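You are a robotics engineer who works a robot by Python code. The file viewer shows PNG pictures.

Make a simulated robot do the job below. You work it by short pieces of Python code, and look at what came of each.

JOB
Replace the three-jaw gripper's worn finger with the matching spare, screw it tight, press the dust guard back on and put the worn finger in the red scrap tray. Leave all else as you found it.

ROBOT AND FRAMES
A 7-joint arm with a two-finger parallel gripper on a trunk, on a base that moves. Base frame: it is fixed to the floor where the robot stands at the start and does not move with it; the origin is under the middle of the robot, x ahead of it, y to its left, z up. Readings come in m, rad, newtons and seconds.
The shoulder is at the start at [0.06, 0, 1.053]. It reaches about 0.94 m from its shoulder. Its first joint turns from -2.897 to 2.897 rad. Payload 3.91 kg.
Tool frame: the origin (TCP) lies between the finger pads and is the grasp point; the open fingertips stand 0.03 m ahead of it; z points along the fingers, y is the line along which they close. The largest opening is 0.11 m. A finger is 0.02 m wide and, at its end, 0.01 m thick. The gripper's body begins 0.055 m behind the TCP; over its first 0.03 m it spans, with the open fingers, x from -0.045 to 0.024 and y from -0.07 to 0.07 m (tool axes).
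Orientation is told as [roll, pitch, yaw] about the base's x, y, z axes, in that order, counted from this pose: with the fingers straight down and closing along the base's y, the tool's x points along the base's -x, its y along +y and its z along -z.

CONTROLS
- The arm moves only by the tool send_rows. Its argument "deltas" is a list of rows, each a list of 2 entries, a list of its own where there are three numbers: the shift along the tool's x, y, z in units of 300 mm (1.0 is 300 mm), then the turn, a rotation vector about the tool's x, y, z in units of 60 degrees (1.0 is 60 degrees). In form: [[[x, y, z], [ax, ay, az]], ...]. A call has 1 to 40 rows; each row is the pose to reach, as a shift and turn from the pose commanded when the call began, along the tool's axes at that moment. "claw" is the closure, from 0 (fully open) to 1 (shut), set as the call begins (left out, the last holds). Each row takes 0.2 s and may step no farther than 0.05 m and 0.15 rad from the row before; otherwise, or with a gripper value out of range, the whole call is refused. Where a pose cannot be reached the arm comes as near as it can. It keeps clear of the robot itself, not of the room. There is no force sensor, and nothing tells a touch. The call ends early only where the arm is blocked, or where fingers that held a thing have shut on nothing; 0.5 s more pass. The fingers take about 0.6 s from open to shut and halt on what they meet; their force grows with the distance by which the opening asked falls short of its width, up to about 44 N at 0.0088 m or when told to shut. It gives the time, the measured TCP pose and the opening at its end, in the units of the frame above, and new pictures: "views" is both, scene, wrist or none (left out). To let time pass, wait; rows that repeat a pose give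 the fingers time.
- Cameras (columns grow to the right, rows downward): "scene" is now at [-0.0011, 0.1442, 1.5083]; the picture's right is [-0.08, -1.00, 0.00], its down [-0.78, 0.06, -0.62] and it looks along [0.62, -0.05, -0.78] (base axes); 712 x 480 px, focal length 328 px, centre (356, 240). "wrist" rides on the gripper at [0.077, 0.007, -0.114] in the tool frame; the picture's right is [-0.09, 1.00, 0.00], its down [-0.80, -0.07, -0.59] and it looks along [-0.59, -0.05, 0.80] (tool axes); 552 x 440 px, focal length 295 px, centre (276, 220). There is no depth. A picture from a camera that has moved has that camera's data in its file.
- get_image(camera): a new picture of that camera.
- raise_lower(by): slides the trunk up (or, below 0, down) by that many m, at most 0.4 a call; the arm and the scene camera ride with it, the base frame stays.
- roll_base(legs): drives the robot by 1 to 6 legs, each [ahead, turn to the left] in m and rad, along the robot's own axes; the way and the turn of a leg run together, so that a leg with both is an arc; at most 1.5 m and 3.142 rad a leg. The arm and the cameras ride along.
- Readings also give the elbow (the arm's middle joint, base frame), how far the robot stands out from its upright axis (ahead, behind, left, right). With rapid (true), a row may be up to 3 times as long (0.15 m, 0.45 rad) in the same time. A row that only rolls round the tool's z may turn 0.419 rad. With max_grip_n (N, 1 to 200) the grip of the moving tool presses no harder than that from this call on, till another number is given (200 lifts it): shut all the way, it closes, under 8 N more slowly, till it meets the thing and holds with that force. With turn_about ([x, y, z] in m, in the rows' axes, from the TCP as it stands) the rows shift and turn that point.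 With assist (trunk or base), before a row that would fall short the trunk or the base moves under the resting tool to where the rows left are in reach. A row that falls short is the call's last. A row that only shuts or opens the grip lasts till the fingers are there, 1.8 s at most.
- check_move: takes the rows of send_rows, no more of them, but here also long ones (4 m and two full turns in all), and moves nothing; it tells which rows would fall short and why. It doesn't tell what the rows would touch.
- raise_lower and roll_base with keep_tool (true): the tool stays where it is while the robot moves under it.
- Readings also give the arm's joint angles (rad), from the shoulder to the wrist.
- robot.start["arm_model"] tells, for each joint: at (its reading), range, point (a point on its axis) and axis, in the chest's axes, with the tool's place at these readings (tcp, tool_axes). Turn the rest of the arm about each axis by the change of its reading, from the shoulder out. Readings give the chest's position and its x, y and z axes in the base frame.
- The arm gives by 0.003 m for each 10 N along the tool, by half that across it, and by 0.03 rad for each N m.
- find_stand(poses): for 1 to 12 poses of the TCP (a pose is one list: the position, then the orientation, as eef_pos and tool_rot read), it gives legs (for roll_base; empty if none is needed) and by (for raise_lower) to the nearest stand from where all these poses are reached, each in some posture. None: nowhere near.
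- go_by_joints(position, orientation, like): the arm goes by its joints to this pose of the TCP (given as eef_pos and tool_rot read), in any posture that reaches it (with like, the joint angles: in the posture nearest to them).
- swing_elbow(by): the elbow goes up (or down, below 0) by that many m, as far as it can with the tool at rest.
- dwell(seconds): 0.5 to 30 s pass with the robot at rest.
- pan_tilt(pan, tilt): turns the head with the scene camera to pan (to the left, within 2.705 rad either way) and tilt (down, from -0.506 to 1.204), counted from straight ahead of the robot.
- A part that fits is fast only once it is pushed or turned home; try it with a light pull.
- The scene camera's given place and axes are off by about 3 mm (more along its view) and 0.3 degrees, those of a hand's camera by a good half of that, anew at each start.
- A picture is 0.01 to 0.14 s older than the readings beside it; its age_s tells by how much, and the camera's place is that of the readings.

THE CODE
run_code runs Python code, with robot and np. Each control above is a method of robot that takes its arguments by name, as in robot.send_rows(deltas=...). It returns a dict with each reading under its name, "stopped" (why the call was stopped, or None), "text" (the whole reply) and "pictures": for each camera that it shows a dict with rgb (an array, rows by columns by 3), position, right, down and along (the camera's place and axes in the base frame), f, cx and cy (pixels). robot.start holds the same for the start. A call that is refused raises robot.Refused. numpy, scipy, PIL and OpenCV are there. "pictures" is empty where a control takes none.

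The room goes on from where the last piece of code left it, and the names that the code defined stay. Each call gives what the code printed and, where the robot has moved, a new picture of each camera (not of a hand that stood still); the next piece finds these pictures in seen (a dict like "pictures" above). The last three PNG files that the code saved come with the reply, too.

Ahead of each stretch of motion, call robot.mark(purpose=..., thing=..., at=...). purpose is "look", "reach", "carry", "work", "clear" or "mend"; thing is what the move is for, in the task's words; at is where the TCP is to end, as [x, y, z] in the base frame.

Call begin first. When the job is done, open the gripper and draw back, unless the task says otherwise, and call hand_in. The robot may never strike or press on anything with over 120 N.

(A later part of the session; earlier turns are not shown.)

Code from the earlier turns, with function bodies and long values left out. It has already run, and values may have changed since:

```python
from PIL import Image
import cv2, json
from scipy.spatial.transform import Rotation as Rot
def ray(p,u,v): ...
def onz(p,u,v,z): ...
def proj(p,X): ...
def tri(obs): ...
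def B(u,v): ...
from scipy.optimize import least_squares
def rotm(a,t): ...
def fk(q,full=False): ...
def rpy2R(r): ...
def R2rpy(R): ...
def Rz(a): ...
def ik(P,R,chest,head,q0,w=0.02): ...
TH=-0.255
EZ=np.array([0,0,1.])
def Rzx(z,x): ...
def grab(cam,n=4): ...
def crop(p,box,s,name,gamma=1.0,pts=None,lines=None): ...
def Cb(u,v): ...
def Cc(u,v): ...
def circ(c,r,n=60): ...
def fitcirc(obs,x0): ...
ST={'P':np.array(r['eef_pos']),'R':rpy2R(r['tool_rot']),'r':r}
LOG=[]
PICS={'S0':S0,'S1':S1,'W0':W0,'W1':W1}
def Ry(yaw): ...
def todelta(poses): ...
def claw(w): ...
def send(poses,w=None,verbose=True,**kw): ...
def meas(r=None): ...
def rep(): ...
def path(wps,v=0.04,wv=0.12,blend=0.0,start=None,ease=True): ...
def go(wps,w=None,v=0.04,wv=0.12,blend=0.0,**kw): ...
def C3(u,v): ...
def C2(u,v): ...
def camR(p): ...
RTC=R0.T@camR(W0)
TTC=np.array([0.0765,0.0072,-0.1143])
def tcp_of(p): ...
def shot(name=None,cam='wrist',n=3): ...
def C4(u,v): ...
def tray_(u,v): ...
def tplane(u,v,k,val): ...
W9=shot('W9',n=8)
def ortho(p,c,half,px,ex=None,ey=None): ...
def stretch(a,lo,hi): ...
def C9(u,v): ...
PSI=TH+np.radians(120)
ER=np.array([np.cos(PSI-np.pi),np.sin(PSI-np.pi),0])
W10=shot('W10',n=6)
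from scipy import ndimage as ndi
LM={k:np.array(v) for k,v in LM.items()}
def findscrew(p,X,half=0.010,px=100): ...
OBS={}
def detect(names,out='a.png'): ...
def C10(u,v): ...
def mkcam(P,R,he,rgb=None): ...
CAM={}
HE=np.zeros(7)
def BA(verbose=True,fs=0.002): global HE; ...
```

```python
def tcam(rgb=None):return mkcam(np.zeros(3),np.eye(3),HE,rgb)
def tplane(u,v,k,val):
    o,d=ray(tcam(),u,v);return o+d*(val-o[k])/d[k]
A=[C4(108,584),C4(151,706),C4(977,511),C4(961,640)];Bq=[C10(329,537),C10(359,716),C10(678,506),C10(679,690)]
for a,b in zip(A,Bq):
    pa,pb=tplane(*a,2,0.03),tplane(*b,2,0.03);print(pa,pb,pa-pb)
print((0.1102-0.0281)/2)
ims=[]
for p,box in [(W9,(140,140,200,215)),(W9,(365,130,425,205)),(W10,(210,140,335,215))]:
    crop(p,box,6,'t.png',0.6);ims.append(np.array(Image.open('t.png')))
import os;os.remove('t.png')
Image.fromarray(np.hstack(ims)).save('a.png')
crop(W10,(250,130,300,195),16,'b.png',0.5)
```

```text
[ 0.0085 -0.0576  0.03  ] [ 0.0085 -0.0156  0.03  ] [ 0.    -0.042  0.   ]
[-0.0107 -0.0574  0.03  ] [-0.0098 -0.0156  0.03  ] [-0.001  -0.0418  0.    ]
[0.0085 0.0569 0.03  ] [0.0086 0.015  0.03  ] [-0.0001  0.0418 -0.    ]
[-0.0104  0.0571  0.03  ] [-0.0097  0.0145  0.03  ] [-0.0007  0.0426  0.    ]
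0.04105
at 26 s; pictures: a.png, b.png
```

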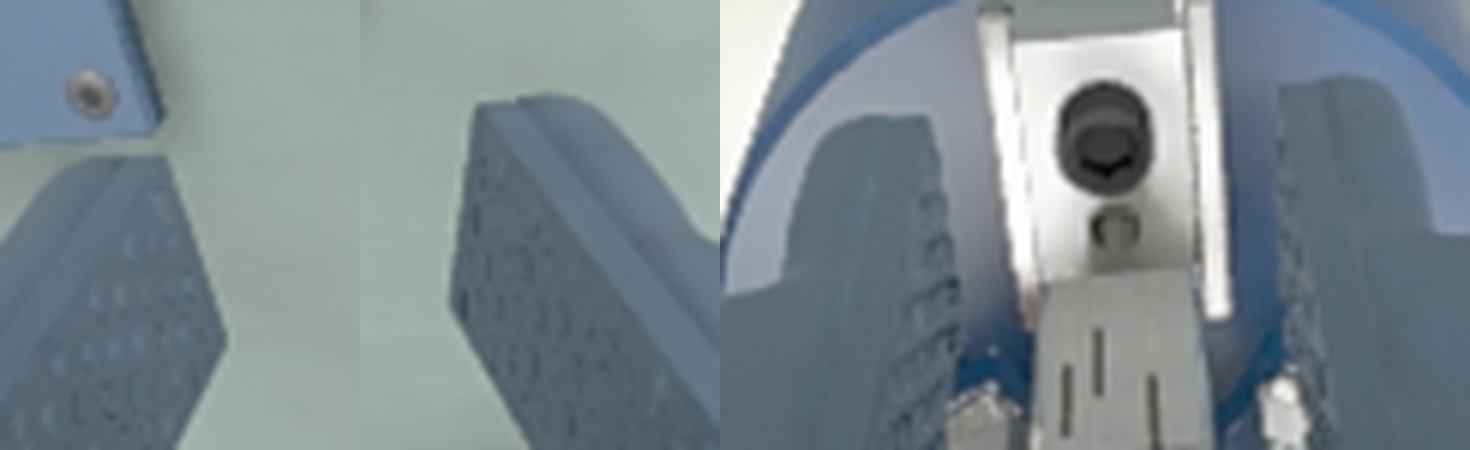

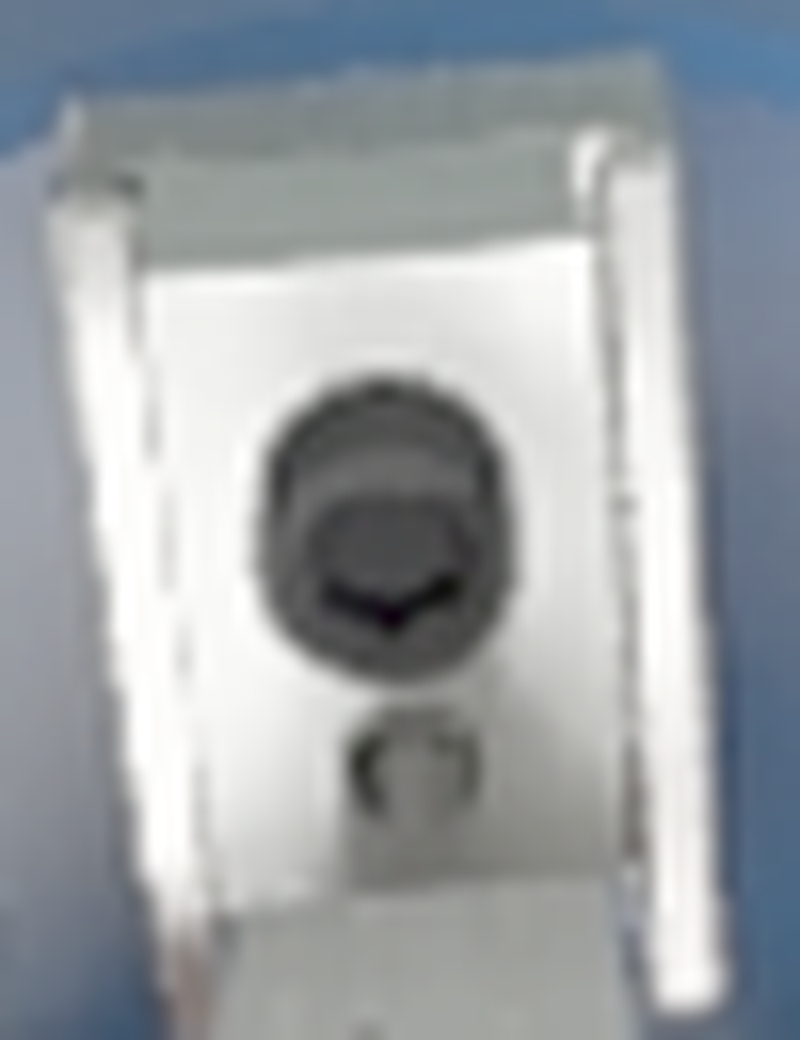

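```python
TIPS=[(q,sx,sy,0.1102) for q,(sx,sy) in zip(A,[(1,-1),(-1,-1),(1,1),(-1,1)])]+[(q,sx,sy,0.0281) for q,(sx,sy) in zip([Bq[0],Bq[2]],[(1,-1),(1,1)])]
OBS[('W10','scr')]=np.array([250+387/16,130+558/16])
FG=np.array([0.0095,0.001])
def BA(verbose=True,fs=0.002,last=99):
    global HE,FG
    vs=sorted({n for n,k in OBS},key=lambda s:int(s[1:]));ks=[k for k in LM if any(kk==k for n,kk in OBS)]
    x0=np.r_[HE,np.zeros(6*len(vs)),np.concatenate([LM[k] for k in ks]),FG]
    def un(x):
        he=x[:7];cams={}
        for i,n in enumerate(vs):
            d=x[7+6*i:13+6*i];p=PICS[n];cams[n]=mkcam(p['P']+d[:3],Rot.from_rotvec(d[3:]).as_matrix()@p['R'],he,p['rgb'])
        return he,cams,dict(zip(ks,x[7+6*len(vs):-2].reshape(-1,3)))
    dm={n:np.r_[PICS[n]['mP']-PICS[n]['P'],Rot.from_matrix(PICS[n]['mR']@PICS[n]['R'].T).as_rotvec()] for n in vs}
    sg=np.r_[[0.0007]*3,[0.0012]*3]
    def f(x):
        he,cams,L=un(x);res=[(proj(cams[n],L[k])-q)/(0.2 if k[0] in 'pm' else 0.35) for (n,k),q in OBS.items()]
        res+=[he[:3]/0.002,he[3:6]/0.003,he[6:]/fs]
        tc=mkcam(np.zeros(3),np.eye(3),he)
        res+=[(proj(tc,[sx*x[-2],sy*(w/2+x[-1]),0.03])-q)/0.3 for q,sx,sy,w in TIPS]
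        for i,n in enumerate(vs):
            d=x[7+6*i:13+6*i];res+=[d/sg,(d-dm[n])/sg]
        for g in 'pm':
            z=np.array([L[k][2] for k in ks if k[0]==g]);res.append((z-z.mean())/0.0001)
        res.append((L['pFL']+L['pBR']-L['pFR']-L['pBL'])[:2]/0.0001);res.append((np.cross(EZ,L['pBR']-L['pFR'])-(L['pFL']-L['pFR']))[:2]/0.0002)
        return np.concatenate(res)
    s=least_squares(f,x0,x_scale=0.001,loss='soft_l1',f_scale=2.5,max_nfev=15)
    he,cams,L=un(s.x);HE=he;FG=s.x[-2:];CAM.update(cams);LM.update({k:v.copy() for k,v in L.items()})
    sd=np.sqrt(np.diag(np.linalg.pinv(s.jac.T@s.jac)))
    if verbose:
        print('he',he*1e3,'sd',sd[:7]*1e3,FG)
        for i,n in list(enumerate(vs))[-last:]:print(n,cams[n]['P'],'-cam',np.round((cams[n]['P']-PICS[n]['P'])*1e3,1),'-eef',np.round((cams[n]['P']-PICS[n]['mP'])*1e3,1),'-cmd',np.round((cams[n]['P']-PICS[n]['cP'])*1e3,1),np.round(s.x[10+6*i:13+6*i]*1e3,1))
        print({k:L[k] for k in ks})
    print('big',{(n,k):np.round(proj(cams[n],L[k])-q,2) for (n,k),q in OBS.items() if np.linalg.norm(proj(cams[n],L[k])-q)>0.5})
BA()
c=CAM['W10'];SC=LM['scr'];CEN=(LM['pFL']+LM['pBR'])/2
d=LM['pBR']-LM['pFR']+LM['pBL']-LM['pFL'];THF=np.arctan2(d[1],d[0]);PSI=THF+np.radians(120)
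ER=-np.array([np.cos(PSI),np.sin(PSI),0]);ET=np.cross(EZ,ER)
loc=lambda X:np.round(np.array([(X-CEN)@ER,(X-CEN)@ET,X[2]])*1e3,1)
def onplane(p,uv,X0,n):
    o,d=ray(p,*uv);return o+d*((X0-o)@n)/(d@n)
Z=lambda u,v:(250+u/16,130+v/16)
print(THF,CEN,loc(SC))
print('head',[loc(onz(c,*Z(*q),SC[2])) for q in [(255,560),(520,550),(390,690)]], loc(onplane(c,Z(385,372),SC+ER*0.005,ER)))
print('foot',[loc(onz(c,*Z(*q),SC[2]-0.006)) for q in [(140,275),(595,235),(215,915),(615,875),(415,768)]])
print('post top',[loc(onplane(c,C10(*q),CEN+ER*0.0205,ER)) for q in [(432,895),(612,880),(520,945)]])
```

```text
he [-2.9393 -0.9975  2.5721 -4.5231 -1.0123  0.8026  0.8684] sd [0.3957 0.2237 0.4998 1.0625 1.7154 1.2683 1.8761] [0.0094 0.001 ]
W2 [ 0.5299 -0.4414  1.0593] -cam [-0.5 -0.3 -0. ] -eef [-0.2  0.4 -0.5] -cmd [-0.1 -1.4 -0.7] [-0.3  0.4  0.2]
W3 [ 0.6322 -0.2498  1.0698] -cam [-0.8 -0.3 -0.3] -eef [0.2 0.6 0.1] -cmd [ 2.2 -1.8 -0.2] [ 1.4 -0.7 -0.3]
W4 [ 0.6296 -0.2466  1.0319] -cam [-0.9  0.  -0.1] -eef [-0.1  0.4 -1.2] -cmd [ 0.6 -2.1 -1.1] [1.  0.3 0.8]
W5 [ 0.6286 -0.2456  0.9912] -cam [ 0.6 -0.3 -0.1] -eef [ 0.3 -0.2  0.4] -cmd [-0.4 -1.1 -0.8] [ 0.5 -0.6 -0.3]
W6 [ 0.6281 -0.2469  1.075 ] -cam [ 0.3 -0.6  0.6] -eef [ 0.6 -0.8  0.3] -cmd [-0.9 -2.4 -0. ] [ 0.7 -0.9  0.3]
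W9 [ 0.6554 -0.2647  1.0608] -cam [-0.4  0.6  0.1] -eef [ 0.3  0.1 -0.7] -cmd [ 0.4 -2.7  0.8] [ 0.3 -1.  -0.8]
W10 [ 0.6423 -0.2844  1.0286] -cam [-1.2  0.6  0.9] -eef [ 1.9 -0.3  0.4] -cmd [ 0.3 -1.4 -1.4] [0.1 0.1 0.7]
{'pFL': array([ 0.5895, -0.1717,  0.8902]), 'pFR': array([ 0.558 , -0.2895,  0.8902]), 'pBL': array([ 0.7074, -0.2033,  0.8902]), 'pBR': array([ 0.6759, -0.3211,  0.8902]), 'mFL': array([ 0.5085, -0.357 ,  0.8884]), 'mBL': array([ 0.6649, -0.3992,  0.8885]), 'mFR': array([ 0.4508, -0.5716,  0.8884]), 'scr': array([ 0.6426, -0.2839,  0.9875]), 'crk': array([ 0.6362, -0.2664,  1.0234])}
big {('W10', 'crk'): array([-0.48,  0.16])}
-0.2618398176948998 [ 0.6327 -0.2464  0.8902] [ 38.8  -0.2 987.5]
head [array([ 39.1,   4.7, 987.5]), array([ 38.7,  -4.7, 987.5]), array([ 33.6,   0.4, 987.5])] [ 43.8  -0.4 983.1]
foot [array([ 47.5,   8. , 981.5]), array([ 47.6,  -8.1, 981.5]), array([ 21.5,   8.3, 981.5]), array([ 21.8,  -7.2, 981.5]), array([ 27.1,   0. , 981.5])]
post top [array([  20.5,    8.3, 1013.5]), array([  20.5,   -7.7, 1013.3]), array([  20.5,    0.5, 1021.7])]
at 26 s; pictures: none, as the robot has not moved
```

```python
OFF=np.array([0.0,-0.0014,-0.001])
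G=np.array([SC[0],SC[1],1.0132])-OFF
go([(G,Ry(PSI-0.40))],v=0.01,wv=0.14)
W11=shot('W11');detect(['W11'],'b.png')
crop(W11,(220,120,340,240),8,'a.png',0.6,pts=[proj(tcam(),[0,0,0.0257])])
```

```text
t 26.8 P [ 0.6425 -0.2847  1.0134] rot [0.006, 0.001, 1.43] w 0.0281 err mm [-0.1 -2.2 -0.8] mrad [-0.  6. -3.] q [-0.646, 0.41, -0.422, 1.81, 0.199, 0.969, -1.847]
W11 true [ 0.6437 -0.286   1.0139] [ 0.0037 -0.0001  1.4307] err mm [ 1.1 -3.5 -0.3] mrad [ 0.6  3.6 -1.8]
at 27 s; pictures: scene, wrist, b.png, a.png
```

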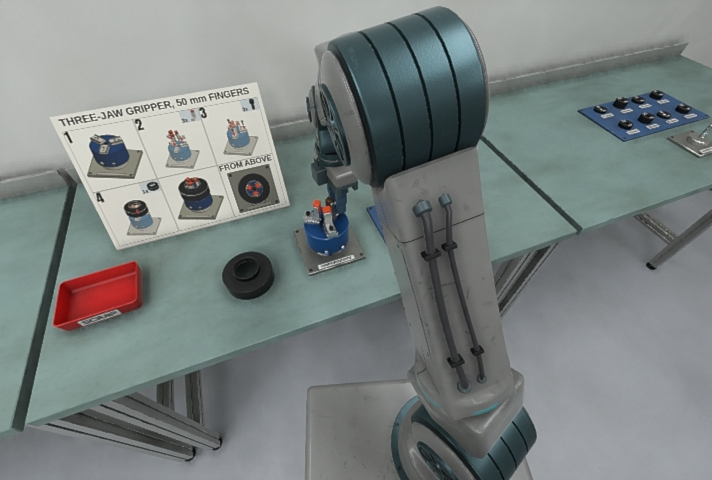

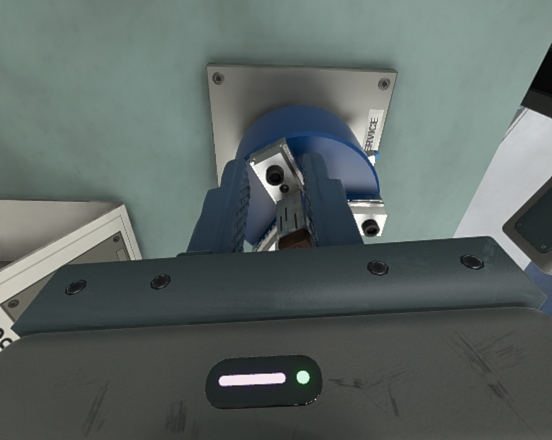

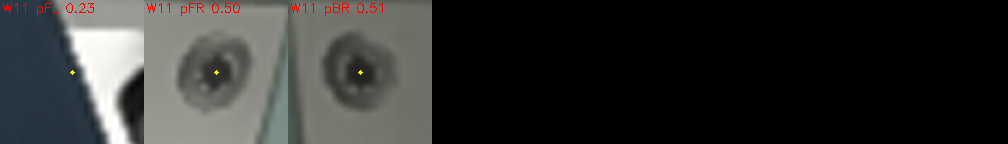

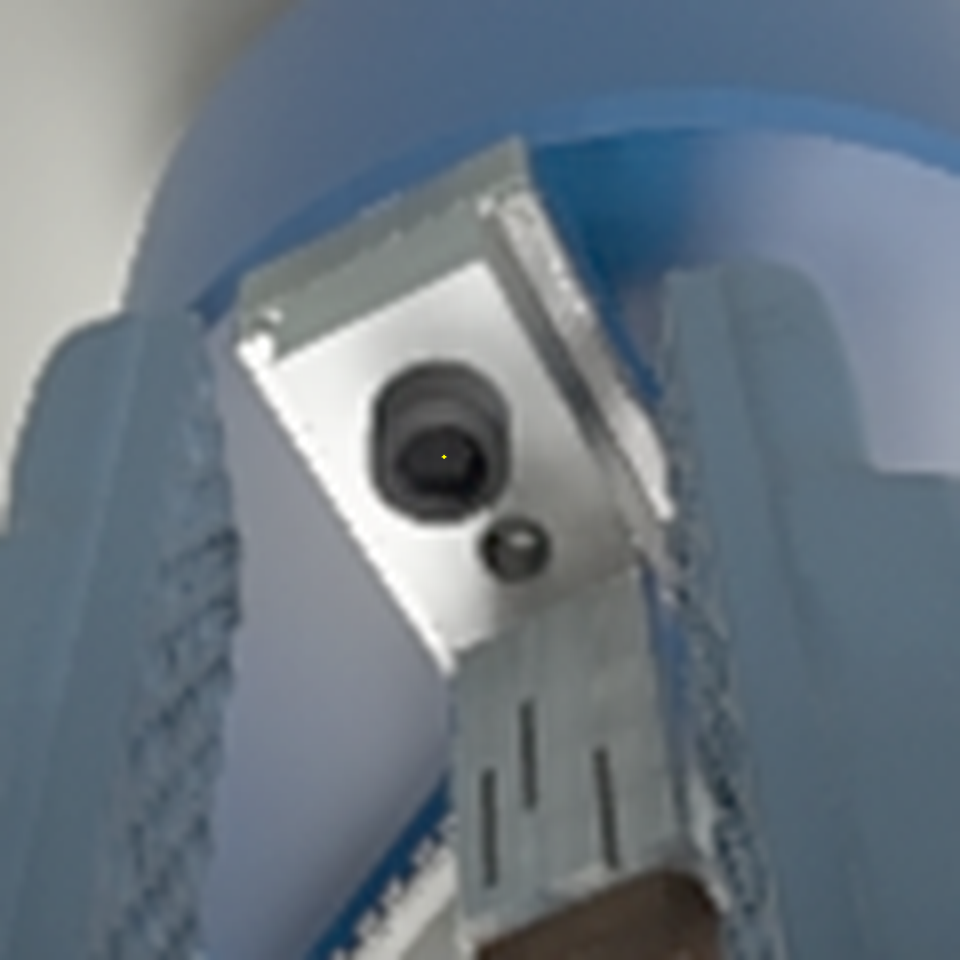

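```python
OBS.pop(('W11','pFL'),None)
OBS[('W11','scr')]=np.array([220+440/8,120+462/8])
robot.mark(purpose="work",thing="worn finger's screw",at=list(G))
send([(G,Ry(PSI-0.40))],w=0)
W12=shot('W12',n=6)
send([(G,Ry(PSI+a)) for a in (-0.35,-0.25,-0.12,0.0,0.09)])
W13=shot('W13',n=6)
def tile(ps,box,s,name,gamma=0.5):
    ims=[]
    for p in ps:
        crop(p,box,s,'/tmp/t.png',gamma);ims.append(np.array(Image.open('/tmp/t.png')))
    os.remove('/tmp/t.png')
    Image.fromarray(np.hstack(ims)).save(name)
tile([W12,W13],(250,145,300,205),14,'a.png')
```

```text
t 27.4 P [ 0.6429 -0.2849  1.0134] rot [0.006, 0.001, 1.43] w 0.0084 err mm [ 0.3 -2.4 -0.8] mrad [-0.  6. -3.] q [-0.644, 0.41, -0.422, 1.808, 0.199, 0.969, -1.847]
W12 true [ 0.6441 -0.2862  1.0139] [ 0.0036 -0.0003  1.431 ] err mm [ 1.5 -3.6 -0.3] mrad [ 0.8  3.6 -1.6]
t 29.0 P [ 0.643  -0.285   1.0135] rot [0.003, -0.005, 1.921] w 0.0084 err mm [ 0.4 -2.5 -0.7] mrad [ 4.  5. -2.] q [-0.548, 0.396, -0.3, 1.81, 0.141, 0.962, -2.29]
W13 true [ 0.6452 -0.2844  1.014 ] [ 0.0025 -0.0043  1.9218] err mm [ 2.7 -1.9 -0.2] mrad [ 3.2  3.8 -0.8]
at 29 s; pictures: scene, wrist, a.png
```

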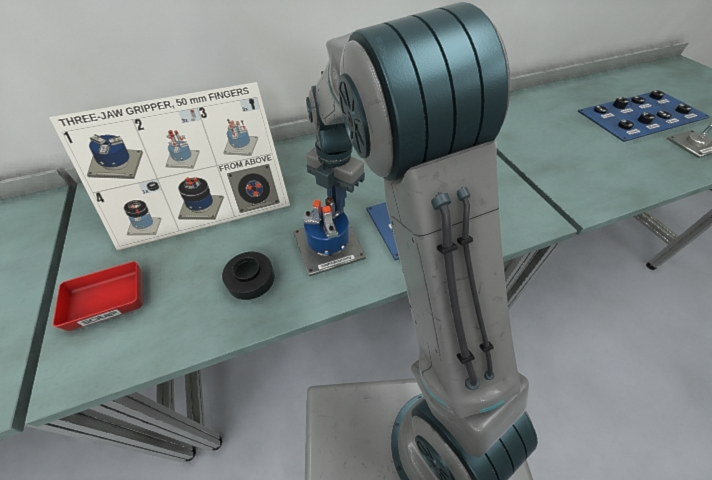

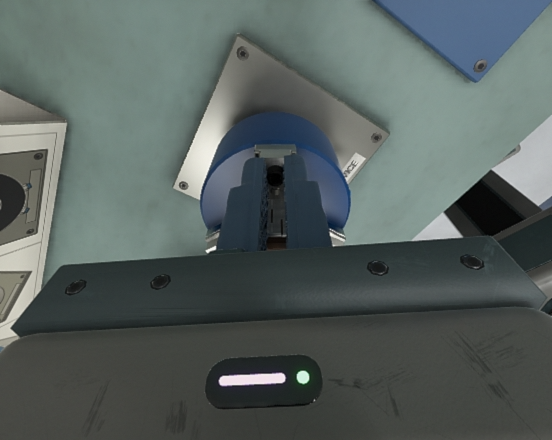

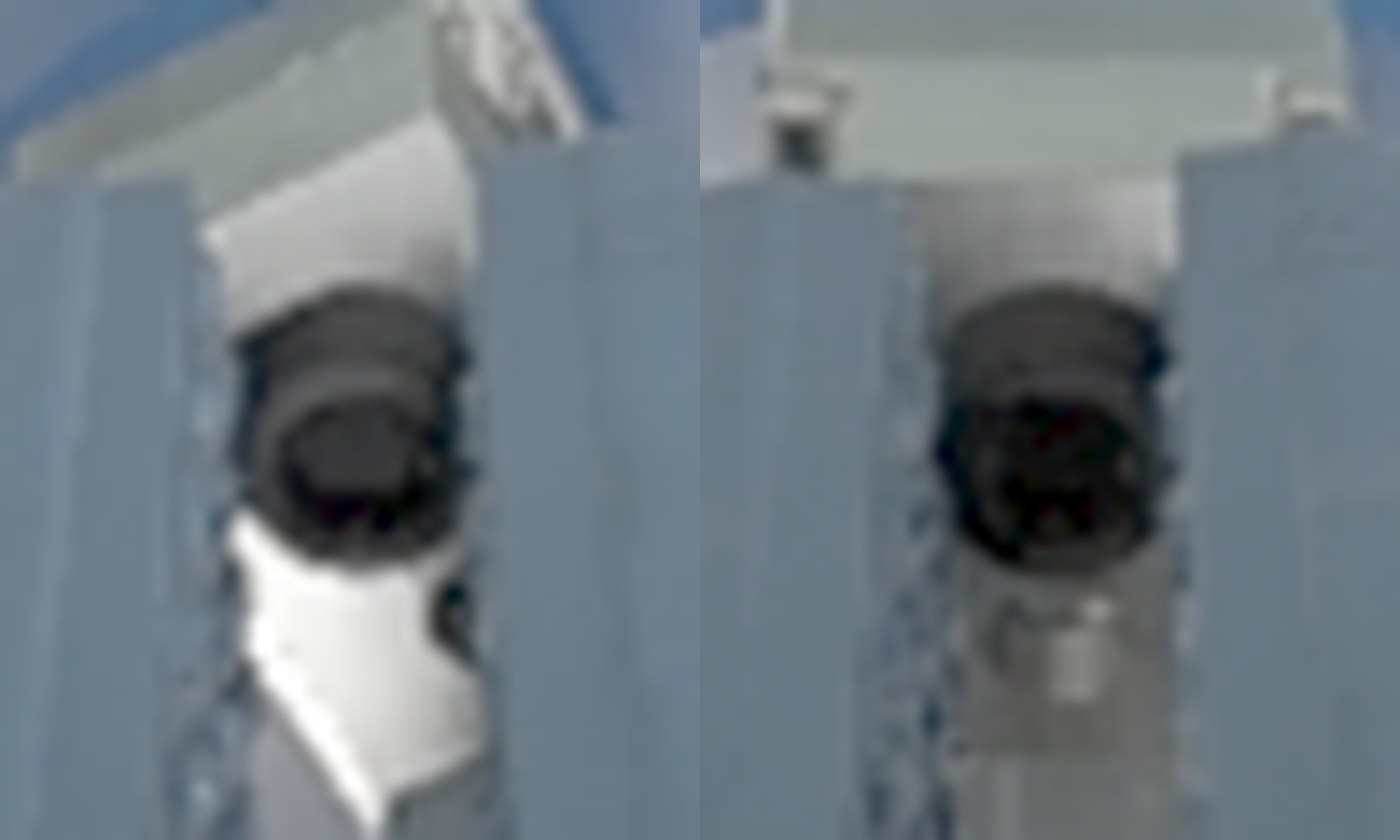

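```python
send([(ST['P'],ST['R'])],w=0.028)
W14=shot('W14',n=10)
tile([W10,W11,W14],(255,145,295,200),12,'a.png',0.4)
```

```text
t 29.6 P [ 0.6434 -0.285   1.0134] rot [0.003, -0.005, 1.921] w 0.0275 err mm [ 0.8 -2.5 -0.8] mrad [ 4.  5. -2.] q [-0.548, 0.396, -0.3, 1.806, 0.141, 0.963, -2.29]
W14 true [ 0.6451 -0.2852  1.0147] [ 0.0042 -0.003   1.9218] err mm [ 2.5 -2.7  0.5] mrad [ 1.4  5.  -0.7]
at 30 s; pictures: scene, wrist, a.png
```

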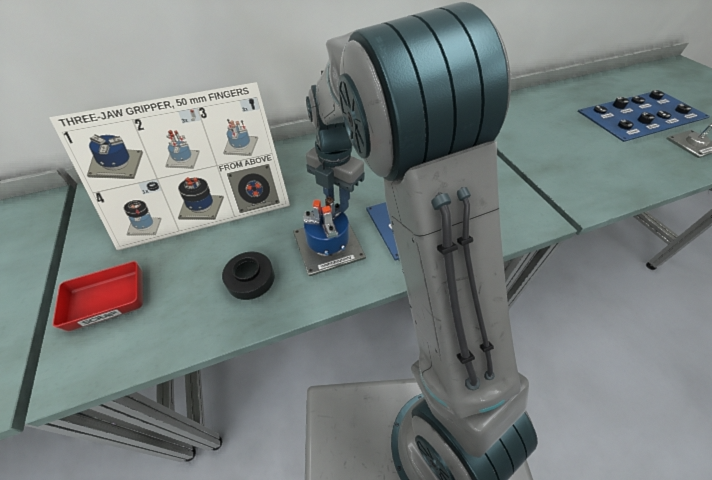

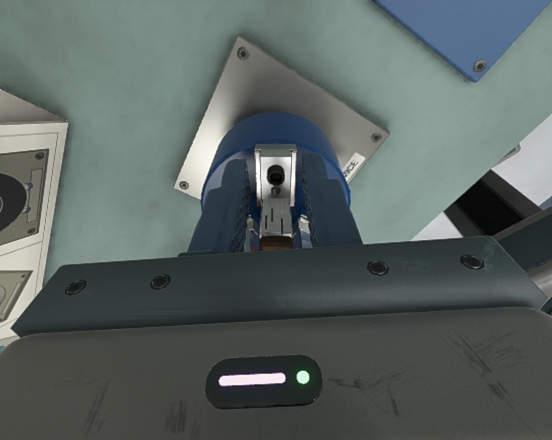

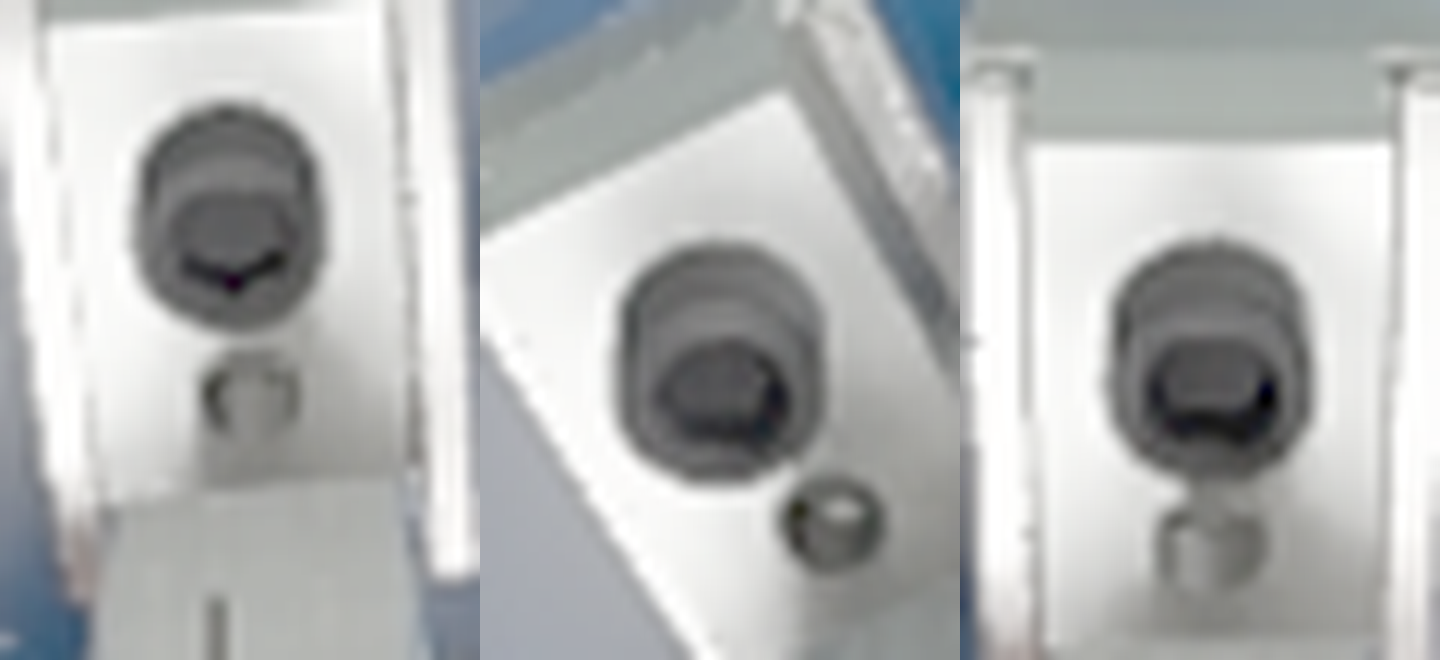

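```python
XO=0.004
def spose(a,z,xo=None):
    xo=XO if xo is None else xo
    R=Ry(PSI+a);return (np.array([GX[0],GX[1],z])+R[:,0]*xo,R)
def roll(da,w=None,xo=None,step=0.36,**kw):
    xo=XO if xo is None else xo
    n=int(np.ceil(abs(da)/step))+1
    prof=np.minimum(1,np.minimum(np.arange(1,n+1),np.arange(n,0,-1))/2);u=np.cumsum(prof)/prof.sum()
    rows=([[[0,0,0],[0,0,0]]] if w is not None else [])+[[[0,0,0],[0,0,float(-da*x/(np.pi/3))]] for x in u]
    if w is not None:kw['claw']=claw(w)
    if xo:kw['turn_about']=[-xo,0,0]
    r=robot.send_rows(deltas=rows,**kw)
    c=ST['P']-ST['R'][:,0]*xo;ST['R']=ST['R']@Rz(-da);ST['P']=c+ST['R'][:,0]*xo;ST['r']=r
    LOG.append((ST['P'],ST['R'],{k:v for k,v in r.items() if k!='pictures'}));rep()
    if r['stopped'] or 'short' in r['text']:print(r['text']);raise RuntimeError('stopped')
GX=G[:2]+np.array([-0.0003,0.0006]);GZ=G[2]
TURN=0.49
go([spose(-0.68,GZ)],w=0.018,wv=0.145)
W15=shot('W15')
crop(W15,(220,120,340,250),7,'a.png',0.6,pts=[proj(tcam(),[-XO,0,0.0257])])
```

```text
t 31.5 P [ 0.6407 -0.2869  1.0119] rot [-0.001, -0.004, 1.151] w 0.0176 err mm [ 0.1 -1.3 -2.3] mrad [ 3. -3. -2.] q [-0.672, 0.412, -0.466, 1.819, 0.227, 0.963, -1.597]
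W15 true [ 0.6406 -0.2863  1.0137] [ 0.0007 -0.0011  1.1496] err mm [-0.  -0.7 -0.5] mrad [ 1.3  0.2 -3. ]
at 31 s; pictures: scene, wrist, a.png
```

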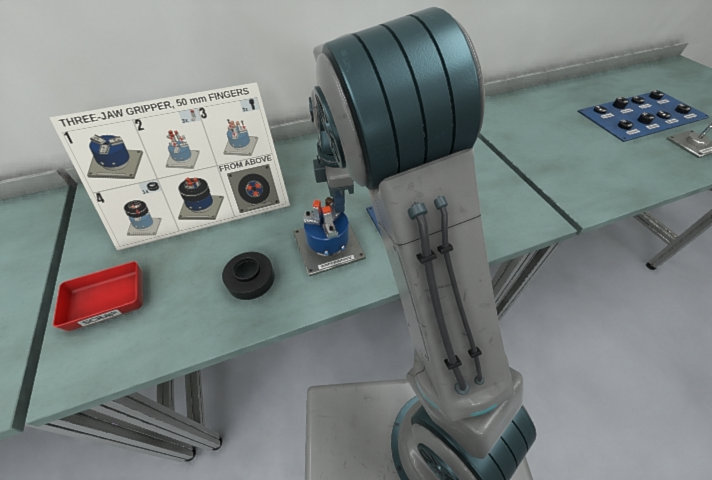

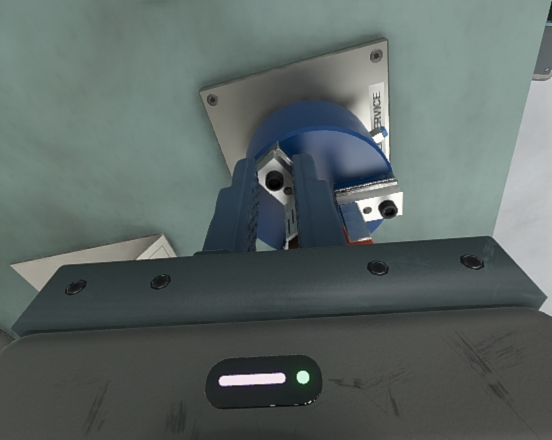

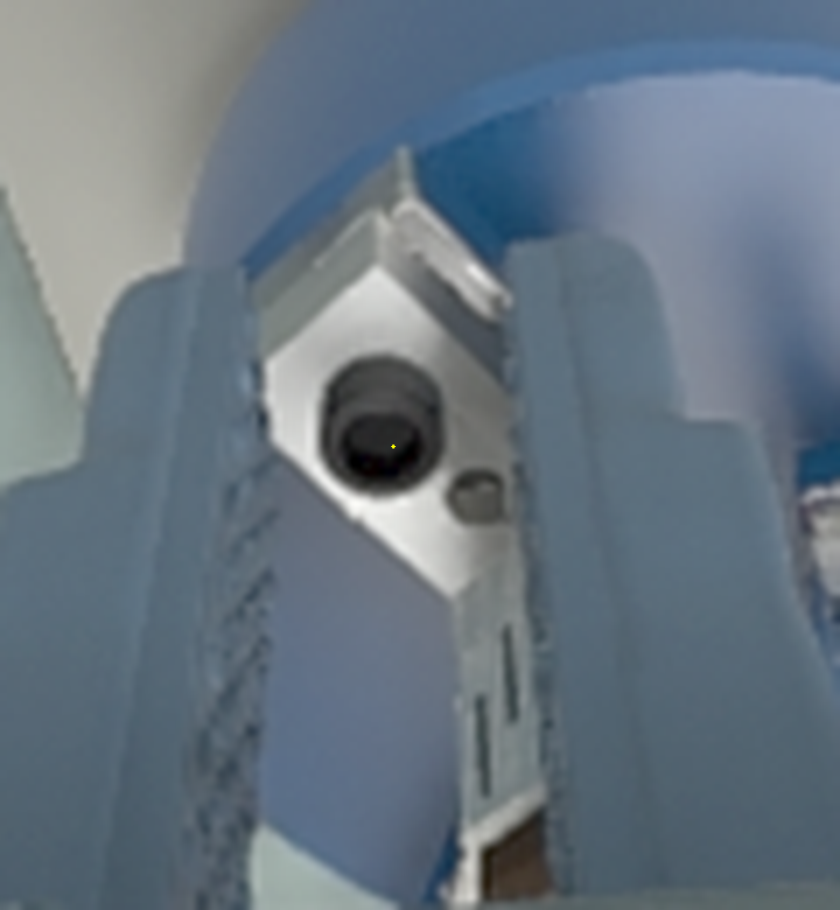

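```python
UN=[];UE=[]
for i in range(3):
    roll(1.32,w=0);TURN+=1.32
    UE.append(shot())
    roll(-1.32,w=0.018)
    UN.append(shot())
tile([W15]+UN,(257,145,297,210),8,'a.png',0.5)
tile(UE,(245,145,300,250),7,'b.png',0.5)
```

```text
t 33.3 P [ 0.6454 -0.2861  1.0125] rot [-0.002, -0.004, 2.475] w 0.0082 err mm [-0.  -1.7 -1.7] mrad [4. 2. 2.] q [-0.452, 0.394, -0.182, 1.799, 0.087, 0.956, -2.796]
None true [ 0.6468 -0.2866  1.0132] [-0.0008 -0.0029  2.4732] err mm [ 1.4 -2.2 -1. ] mrad [2.4 1.7 0.7]
t 35.2 P [ 0.6409 -0.2879  1.0139] rot [0.0, -0.002, 1.149] w 0.0181 err mm [ 0.3 -2.3 -0.3] mrad [ 2. -1. -4.] q [-0.681, 0.414, -0.476, 1.815, 0.227, 0.965, -1.599]
None true [ 0.6427 -0.2891  1.0136] [-0.0001 -0.0021  1.1476] err mm [ 2.1 -3.5 -0.6] mrad [ 1.8 -1.  -4.9]
t 37.0 P [ 0.6462 -0.2869  1.0143] rot [0.0, 0.004, 2.471] w 0.0085 err mm [ 0.8 -2.5  0.1] mrad [-2. -3. -2.] q [-0.464, 0.391, -0.195, 1.803, 0.091, 0.951, -2.798]
None true [ 0.6487 -0.2874  1.0147] [-0.003   0.004   2.4734] err mm [ 3.3 -3.   0.5] mrad [-0.1 -5.1  0.9]
t 38.7 P [ 0.6403 -0.2876  1.0138] rot [-0.003, 0.004, 1.15] w 0.0174 err mm [-0.3 -2.  -0.4] mrad [-5. -1. -3.] q [-0.674, 0.41, -0.464, 1.819, 0.216, 0.962, -1.588]
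None true [ 0.6421 -0.2881  1.0132] [0.0005 0.0025 1.1482] err mm [ 1.4 -2.5 -1. ] mrad [-2.1  1.5 -4.3]
t 40.5 P [ 0.6452 -0.2872  1.0148] rot [0.003, 0.003, 2.474] w 0.0086 err mm [-0.2 -2.8  0.6] mrad [-4. -0.  1.] q [-0.473, 0.394, -0.206, 1.801, 0.094, 0.956, -2.803]
None true [ 0.647  -0.2854  1.0144] [0.0022 0.0016 2.4763] err mm [ 1.6 -1.   0.2] mrad [-2.7  0.1  3.7]
t 42.3 P [ 0.6414 -0.2874  1.0126] rot [-0.002, -0.001, 1.149] w 0.0176 err mm [ 0.8 -1.8 -1.6] mrad [ 0. -2. -4.] q [-0.672, 0.412, -0.464, 1.815, 0.22, 0.963, -1.592]
None true [ 0.6425 -0.2879  1.0144] [-0.0017  0.0008  1.1489] err mm [ 1.9 -2.3  0.2] mrad [-1.4 -1.2 -3.6]
at 42 s; pictures: scene, wrist, a.png, b.png
```

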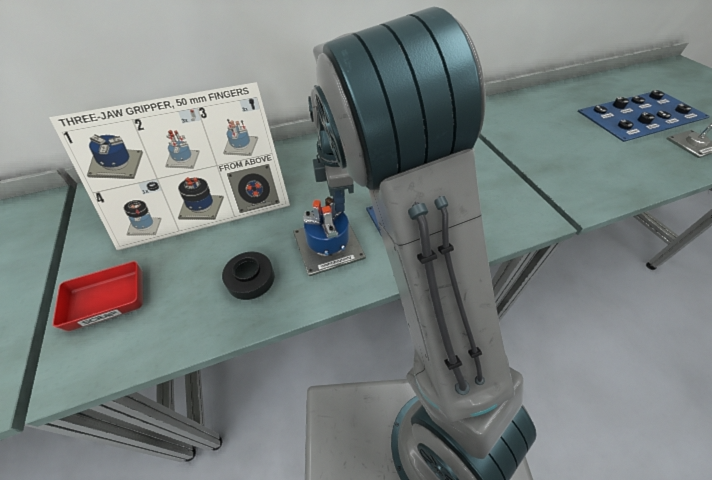

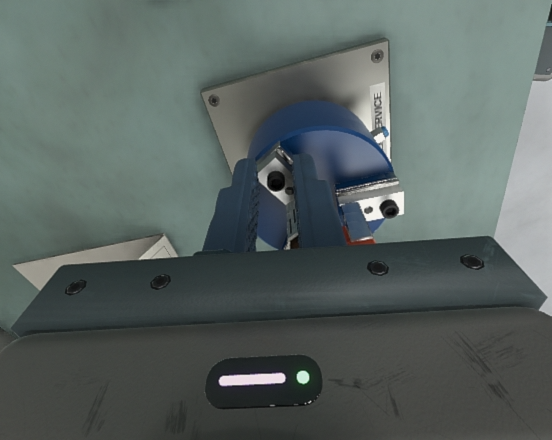

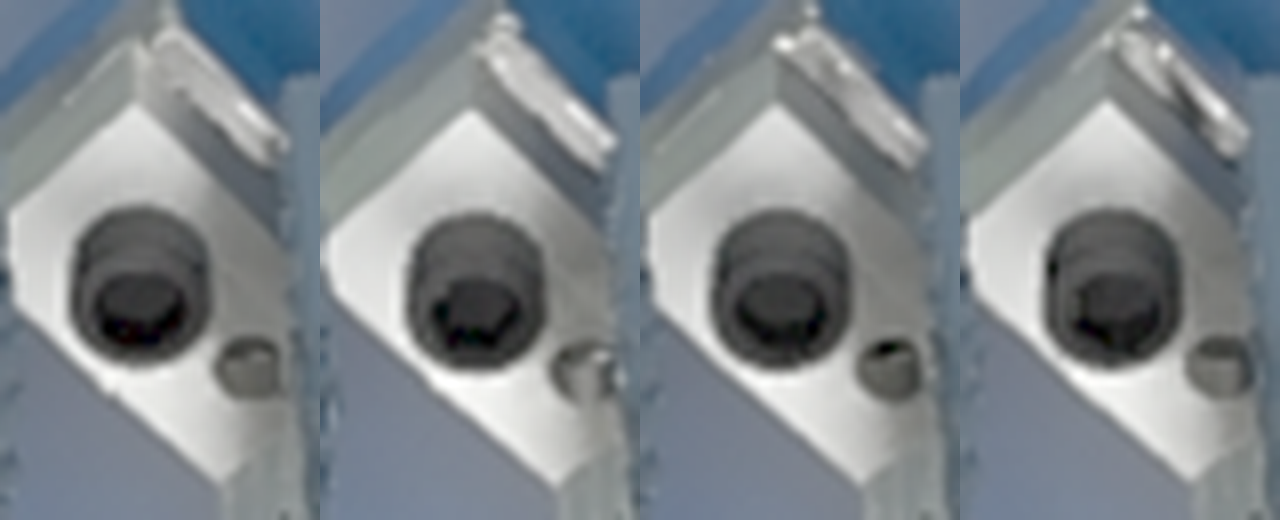

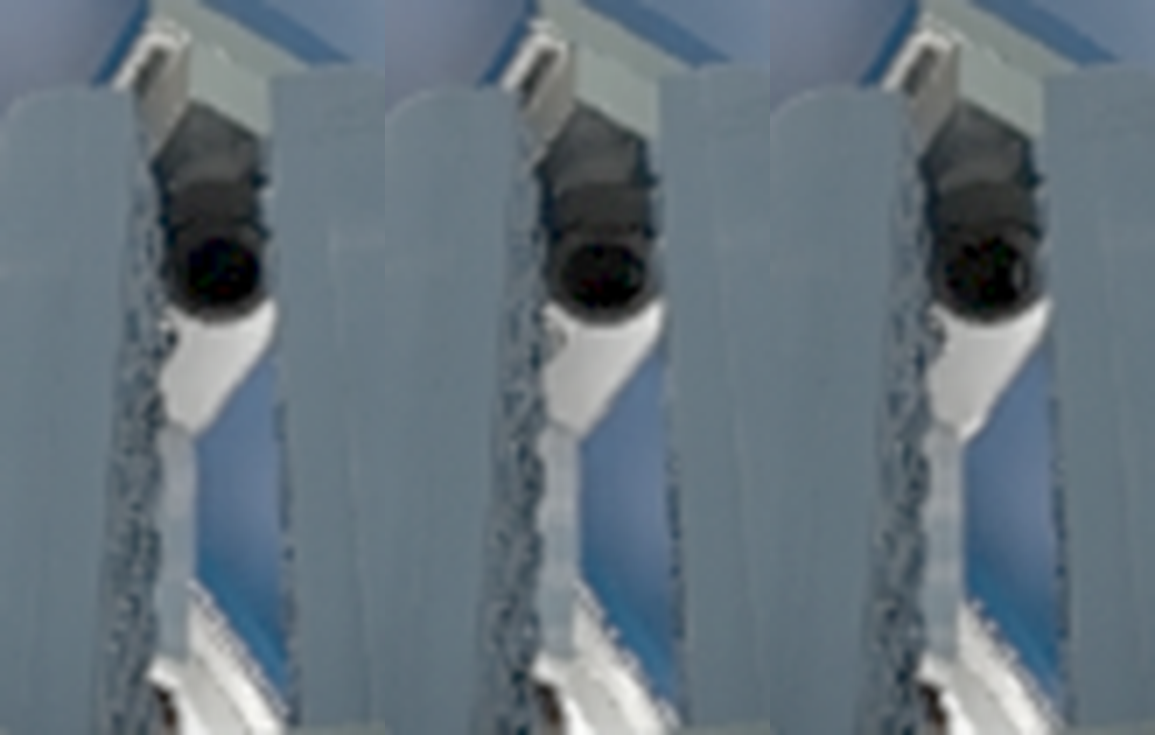

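```python
def roll(da,w=None,xo=None,step=0.36,dz=0.0,verbose=False,**kw):
    xo=XO if xo is None else xo
    n=int(np.ceil(abs(da)/step))+1
    prof=np.minimum(1,np.minimum(np.arange(1,n+1),np.arange(n,0,-1))/2);u=np.cumsum(prof)/prof.sum()
    rows=([[[0,0,0],[0,0,0]]] if w is not None else [])+[[[0,0,float(-dz*x/0.3)],[0,0,float(-da*x/(np.pi/3))]] for x in u]
    if w is not None:kw['claw']=claw(w)
    if xo:kw['turn_about']=[-xo,0,0]
    r=robot.send_rows(deltas=rows,**kw)
    c=ST['P']-ST['R'][:,0]*xo-ST['R'][:,2]*dz;ST['R']=ST['R']@Rz(-da);ST['P']=c+ST['R'][:,0]*xo;ST['r']=r
    LOG.append((ST['P'],ST['R'],{k:v for k,v in r.items() if k!='pictures'}))
    if verbose:rep()
    if r['stopped'] or 'short' in r['text']:print(r['text']);raise RuntimeError('stopped')
def shift(a,b,box):
    x0,y0,x1,y1=box;yy,xx=np.mgrid[y0:y1,x0:x1].astype(np.float32)
    A_=cv2.GaussianBlur(a['rgb'].astype(np.float32),(0,0),0.8);B_=cv2.GaussianBlur(b['rgb'].astype(np.float32),(0,0),0.8)
    def f(x):return np.concatenate([(ndi.map_coordinates(B_[y0-9:y1+9,x0-9:x1+9,c],[yy-y0+9+x[1],xx-x0+9+x[0]],order=3,output=float)*x[2]-A_[y0:y1,x0:x1,c]).ravel() for c in range(3)])
    return least_squares(f,[0.01,0.01,1.],diff_step=None,loss='soft_l1',f_scale=8,jac='3-point',x_scale=[1,1,.1]).x[:2]
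def shift(a,b,box):
    x0,y0,x1,y1=box;yy,xx=np.mgrid[0:y1-y0,0:x1-x0].astype(float)
    A_=cv2.GaussianBlur(a['rgb'].astype(float),(0,0),0.8)[y0:y1,x0:x1];B_=cv2.GaussianBlur(b['rgb'].astype(float),(0,0),0.8)[y0-9:y1+9,x0-9:x1+9]
    def f(x):return np.concatenate([(ndi.map_coordinates(B_[...,c],[yy+9+x[1],xx+9+x[0]],order=3)*x[2]-A_[...,c]).ravel() for c in range(3)])
    return least_squares(f,[0.,0.,1.],loss='soft_l1',f_scale=8,x_scale=[1,1,.1]).x[:2]
riseN=lambda p:(shift(W15,p,(267,182,283,194))-shift(W15,p,(262,152,287,168)))[1]
riseE=lambda p:(shift(UE[0],p,(271,187,280,196))-shift(UE[0],p,(270,199,283,214)))[1]
print([round(riseN(p),2) for p in UN],[round(riseE(p),2) for p in UE])
def unscrew(n):
    global TURN
    for i in range(n):
        roll(1.32,w=0,dz=0.0013);TURN+=1.32
        UE.append(shot());e=riseE(UE[-1]);print('turns',TURN/2/np.pi,'riseE',e)
        if e-riseE(UE[-2])>0.6:print('free?');break
        roll(-1.32,w=0.018,dz=-0.00105)
        UN.append(shot());print('riseN',riseN(UN[-1]))
unscrew(4)
tile(UN[-4:],(257,145,297,210),8,'a.png',0.5)
tile(UE[-4:],(255,145,295,220),8,'b.png',0.5)
```

```text
[np.float64(-0.13), np.float64(0.26), np.float64(0.66)] [np.float64(0.0), np.float64(0.2), np.float64(-0.89)]
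None true [ 0.6472 -0.2863  1.0148] [-0.0005  0.0023  2.4704] err mm [ 1.8 -1.9 -0.7] mrad [-1.  -2.2 -2.2]
turns 0.9183240216402362 riseE -1.1248242012694158
None true [ 0.6428 -0.2886  1.0155] [-0.0014 -0.0012  1.1437] err mm [ 2.2 -3.   1. ] mrad [ 0.5 -1.8 -8.9]
riseN 0.37398111672545875
None true [ 0.6475 -0.2862  1.0153] [-0.0032  0.0043  2.477 ] err mm [ 2.1 -1.8 -0.5] mrad [-0.1 -5.4  4.5]
turns 1.128408546521538 riseE -0.7949399865858856
None true [ 0.642  -0.2882  1.0141] [ 0.0002 -0.0001  1.1511] err mm [ 1.4 -2.6 -0.6] mrad [ 0.2  0.2 -1.4]
riseN 0.8895888583812692
None true [ 0.6469 -0.2861  1.0143] [-0.001  -0.0001  2.47  ] err mm [ 1.5 -1.6 -1.7] mrad [ 0.9 -0.6 -2.5]
turns 1.3384930714028398 riseE -0.8999454136282252
None true [ 0.6416 -0.2891  1.0137] [ 0.0013 -0.0009  1.1492] err mm [ 0.9 -3.5 -1.3] mrad [ 1.4  0.8 -3.4]
riseN 1.0408507286388065
None true [ 0.6486 -0.287   1.0141] [-0.0022  0.0045  2.4689] err mm [ 3.2 -2.6 -2.2] mrad [-1.  -4.9 -3.6]
turns 1.5485775962841417 riseE 0.5824129361217973
free?
at 57 s; pictures: scene, wrist, a.png, b.png
```

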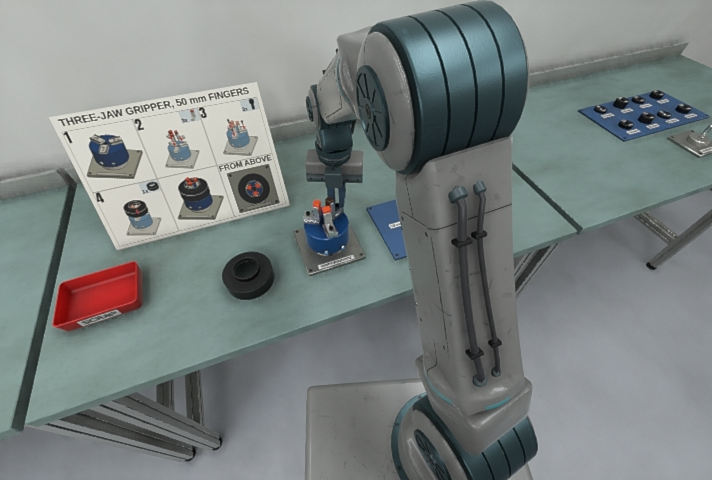

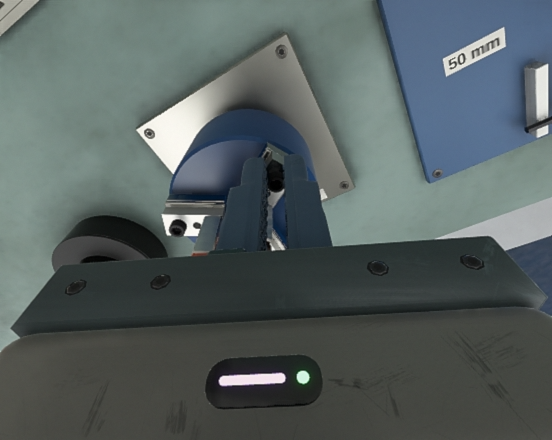

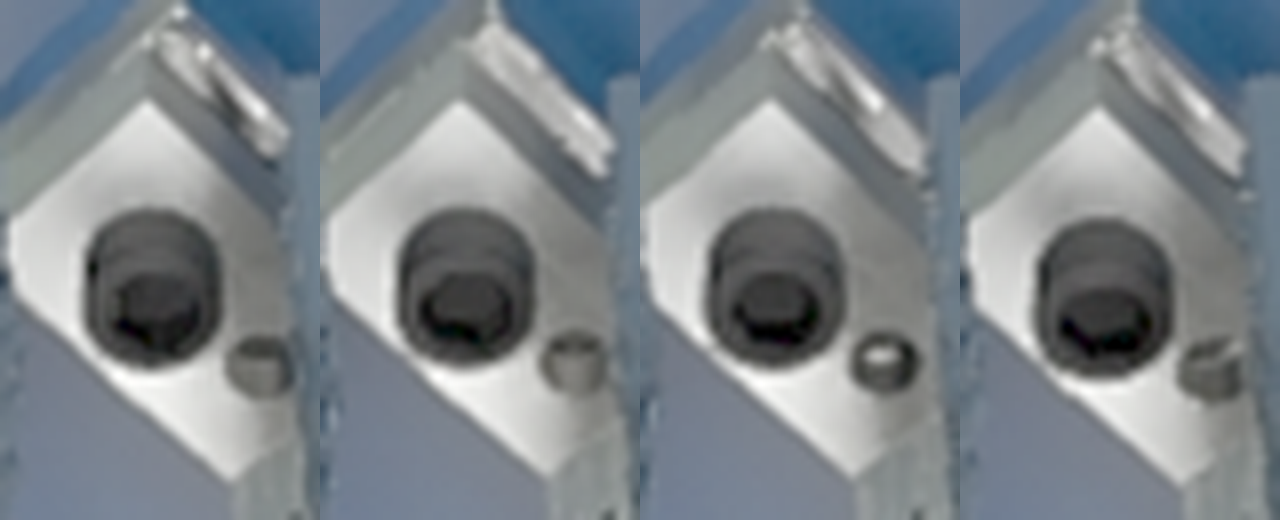

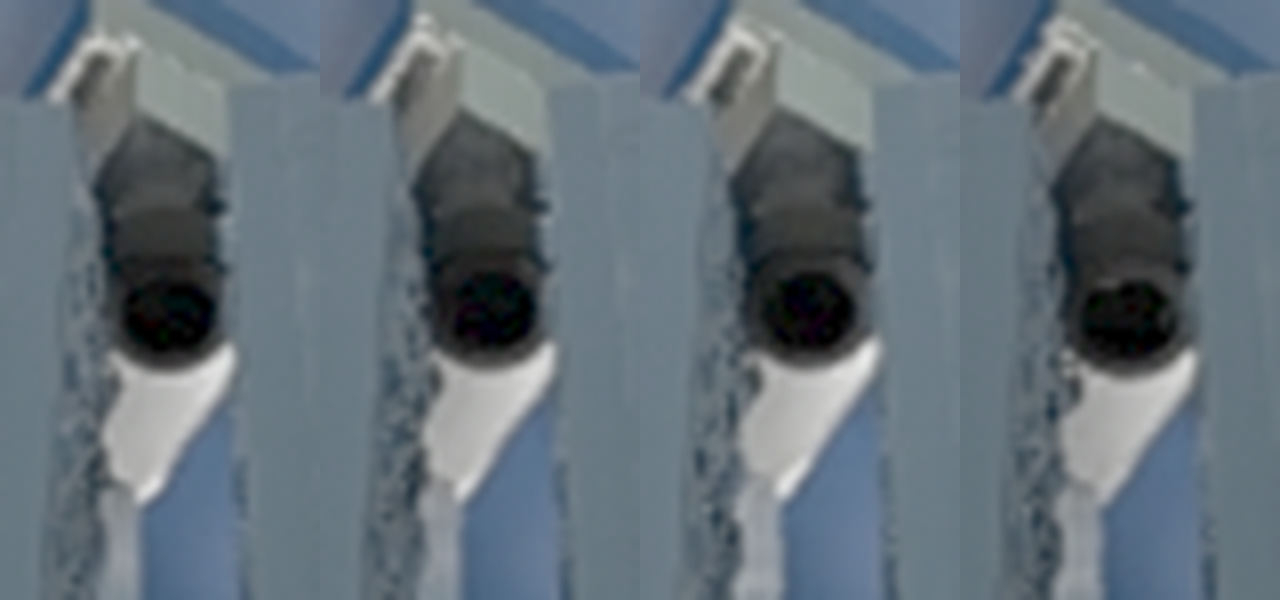

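```python
P=ST['P'].copy()
send([(P+EZ*0.0015,ST['R']),(P+EZ*0.003,ST['R'])])
p=shot()
riseE=lambda p:(shift(UE[0],p,(271,187,280,196))-shift(UE[0],p,(270,154,282,166)))[1]
print([round(riseE(q),2) for q in UE+[p]])
print([shift(UE[0],q,(165,215,192,240)) for q in UE+[p]])
tile([UE[0],UE[-1],p],(255,145,295,220),8,'b.png',0.5)
```

```text
t 57.3 P [ 0.6464 -0.2863  1.0151] rot [0.0, 0.003, 2.467] w 0.0087 err mm [ 1.  -1.9 -4.2] mrad [-2. -2. -6.] q [-0.45, 0.387, -0.178, 1.803, 0.08, 0.955, -2.786]
None true [ 0.6486 -0.287   1.0141] [-0.0017  0.0046  2.4681] err mm [ 3.2 -2.6 -5.2] mrad [-1.5 -4.7 -4.5]
[np.float64(0.0), np.float64(-0.13), np.float64(0.22), np.float64(0.24), np.float64(0.36), np.float64(0.5), np.float64(0.95), np.float64(0.87)]
[array([0., 0.]), array([ 0.4829, -0.0538]), array([-0.444 , -0.1896]), array([-0.0736, -0.2376]), array([ 0.3306, -1.3613]), array([ 0.5407, -1.1479]), array([ 0.6428, -0.1507]), array([ 0.6324, -0.1472])]
at 57 s; pictures: scene, wrist, b.png
```

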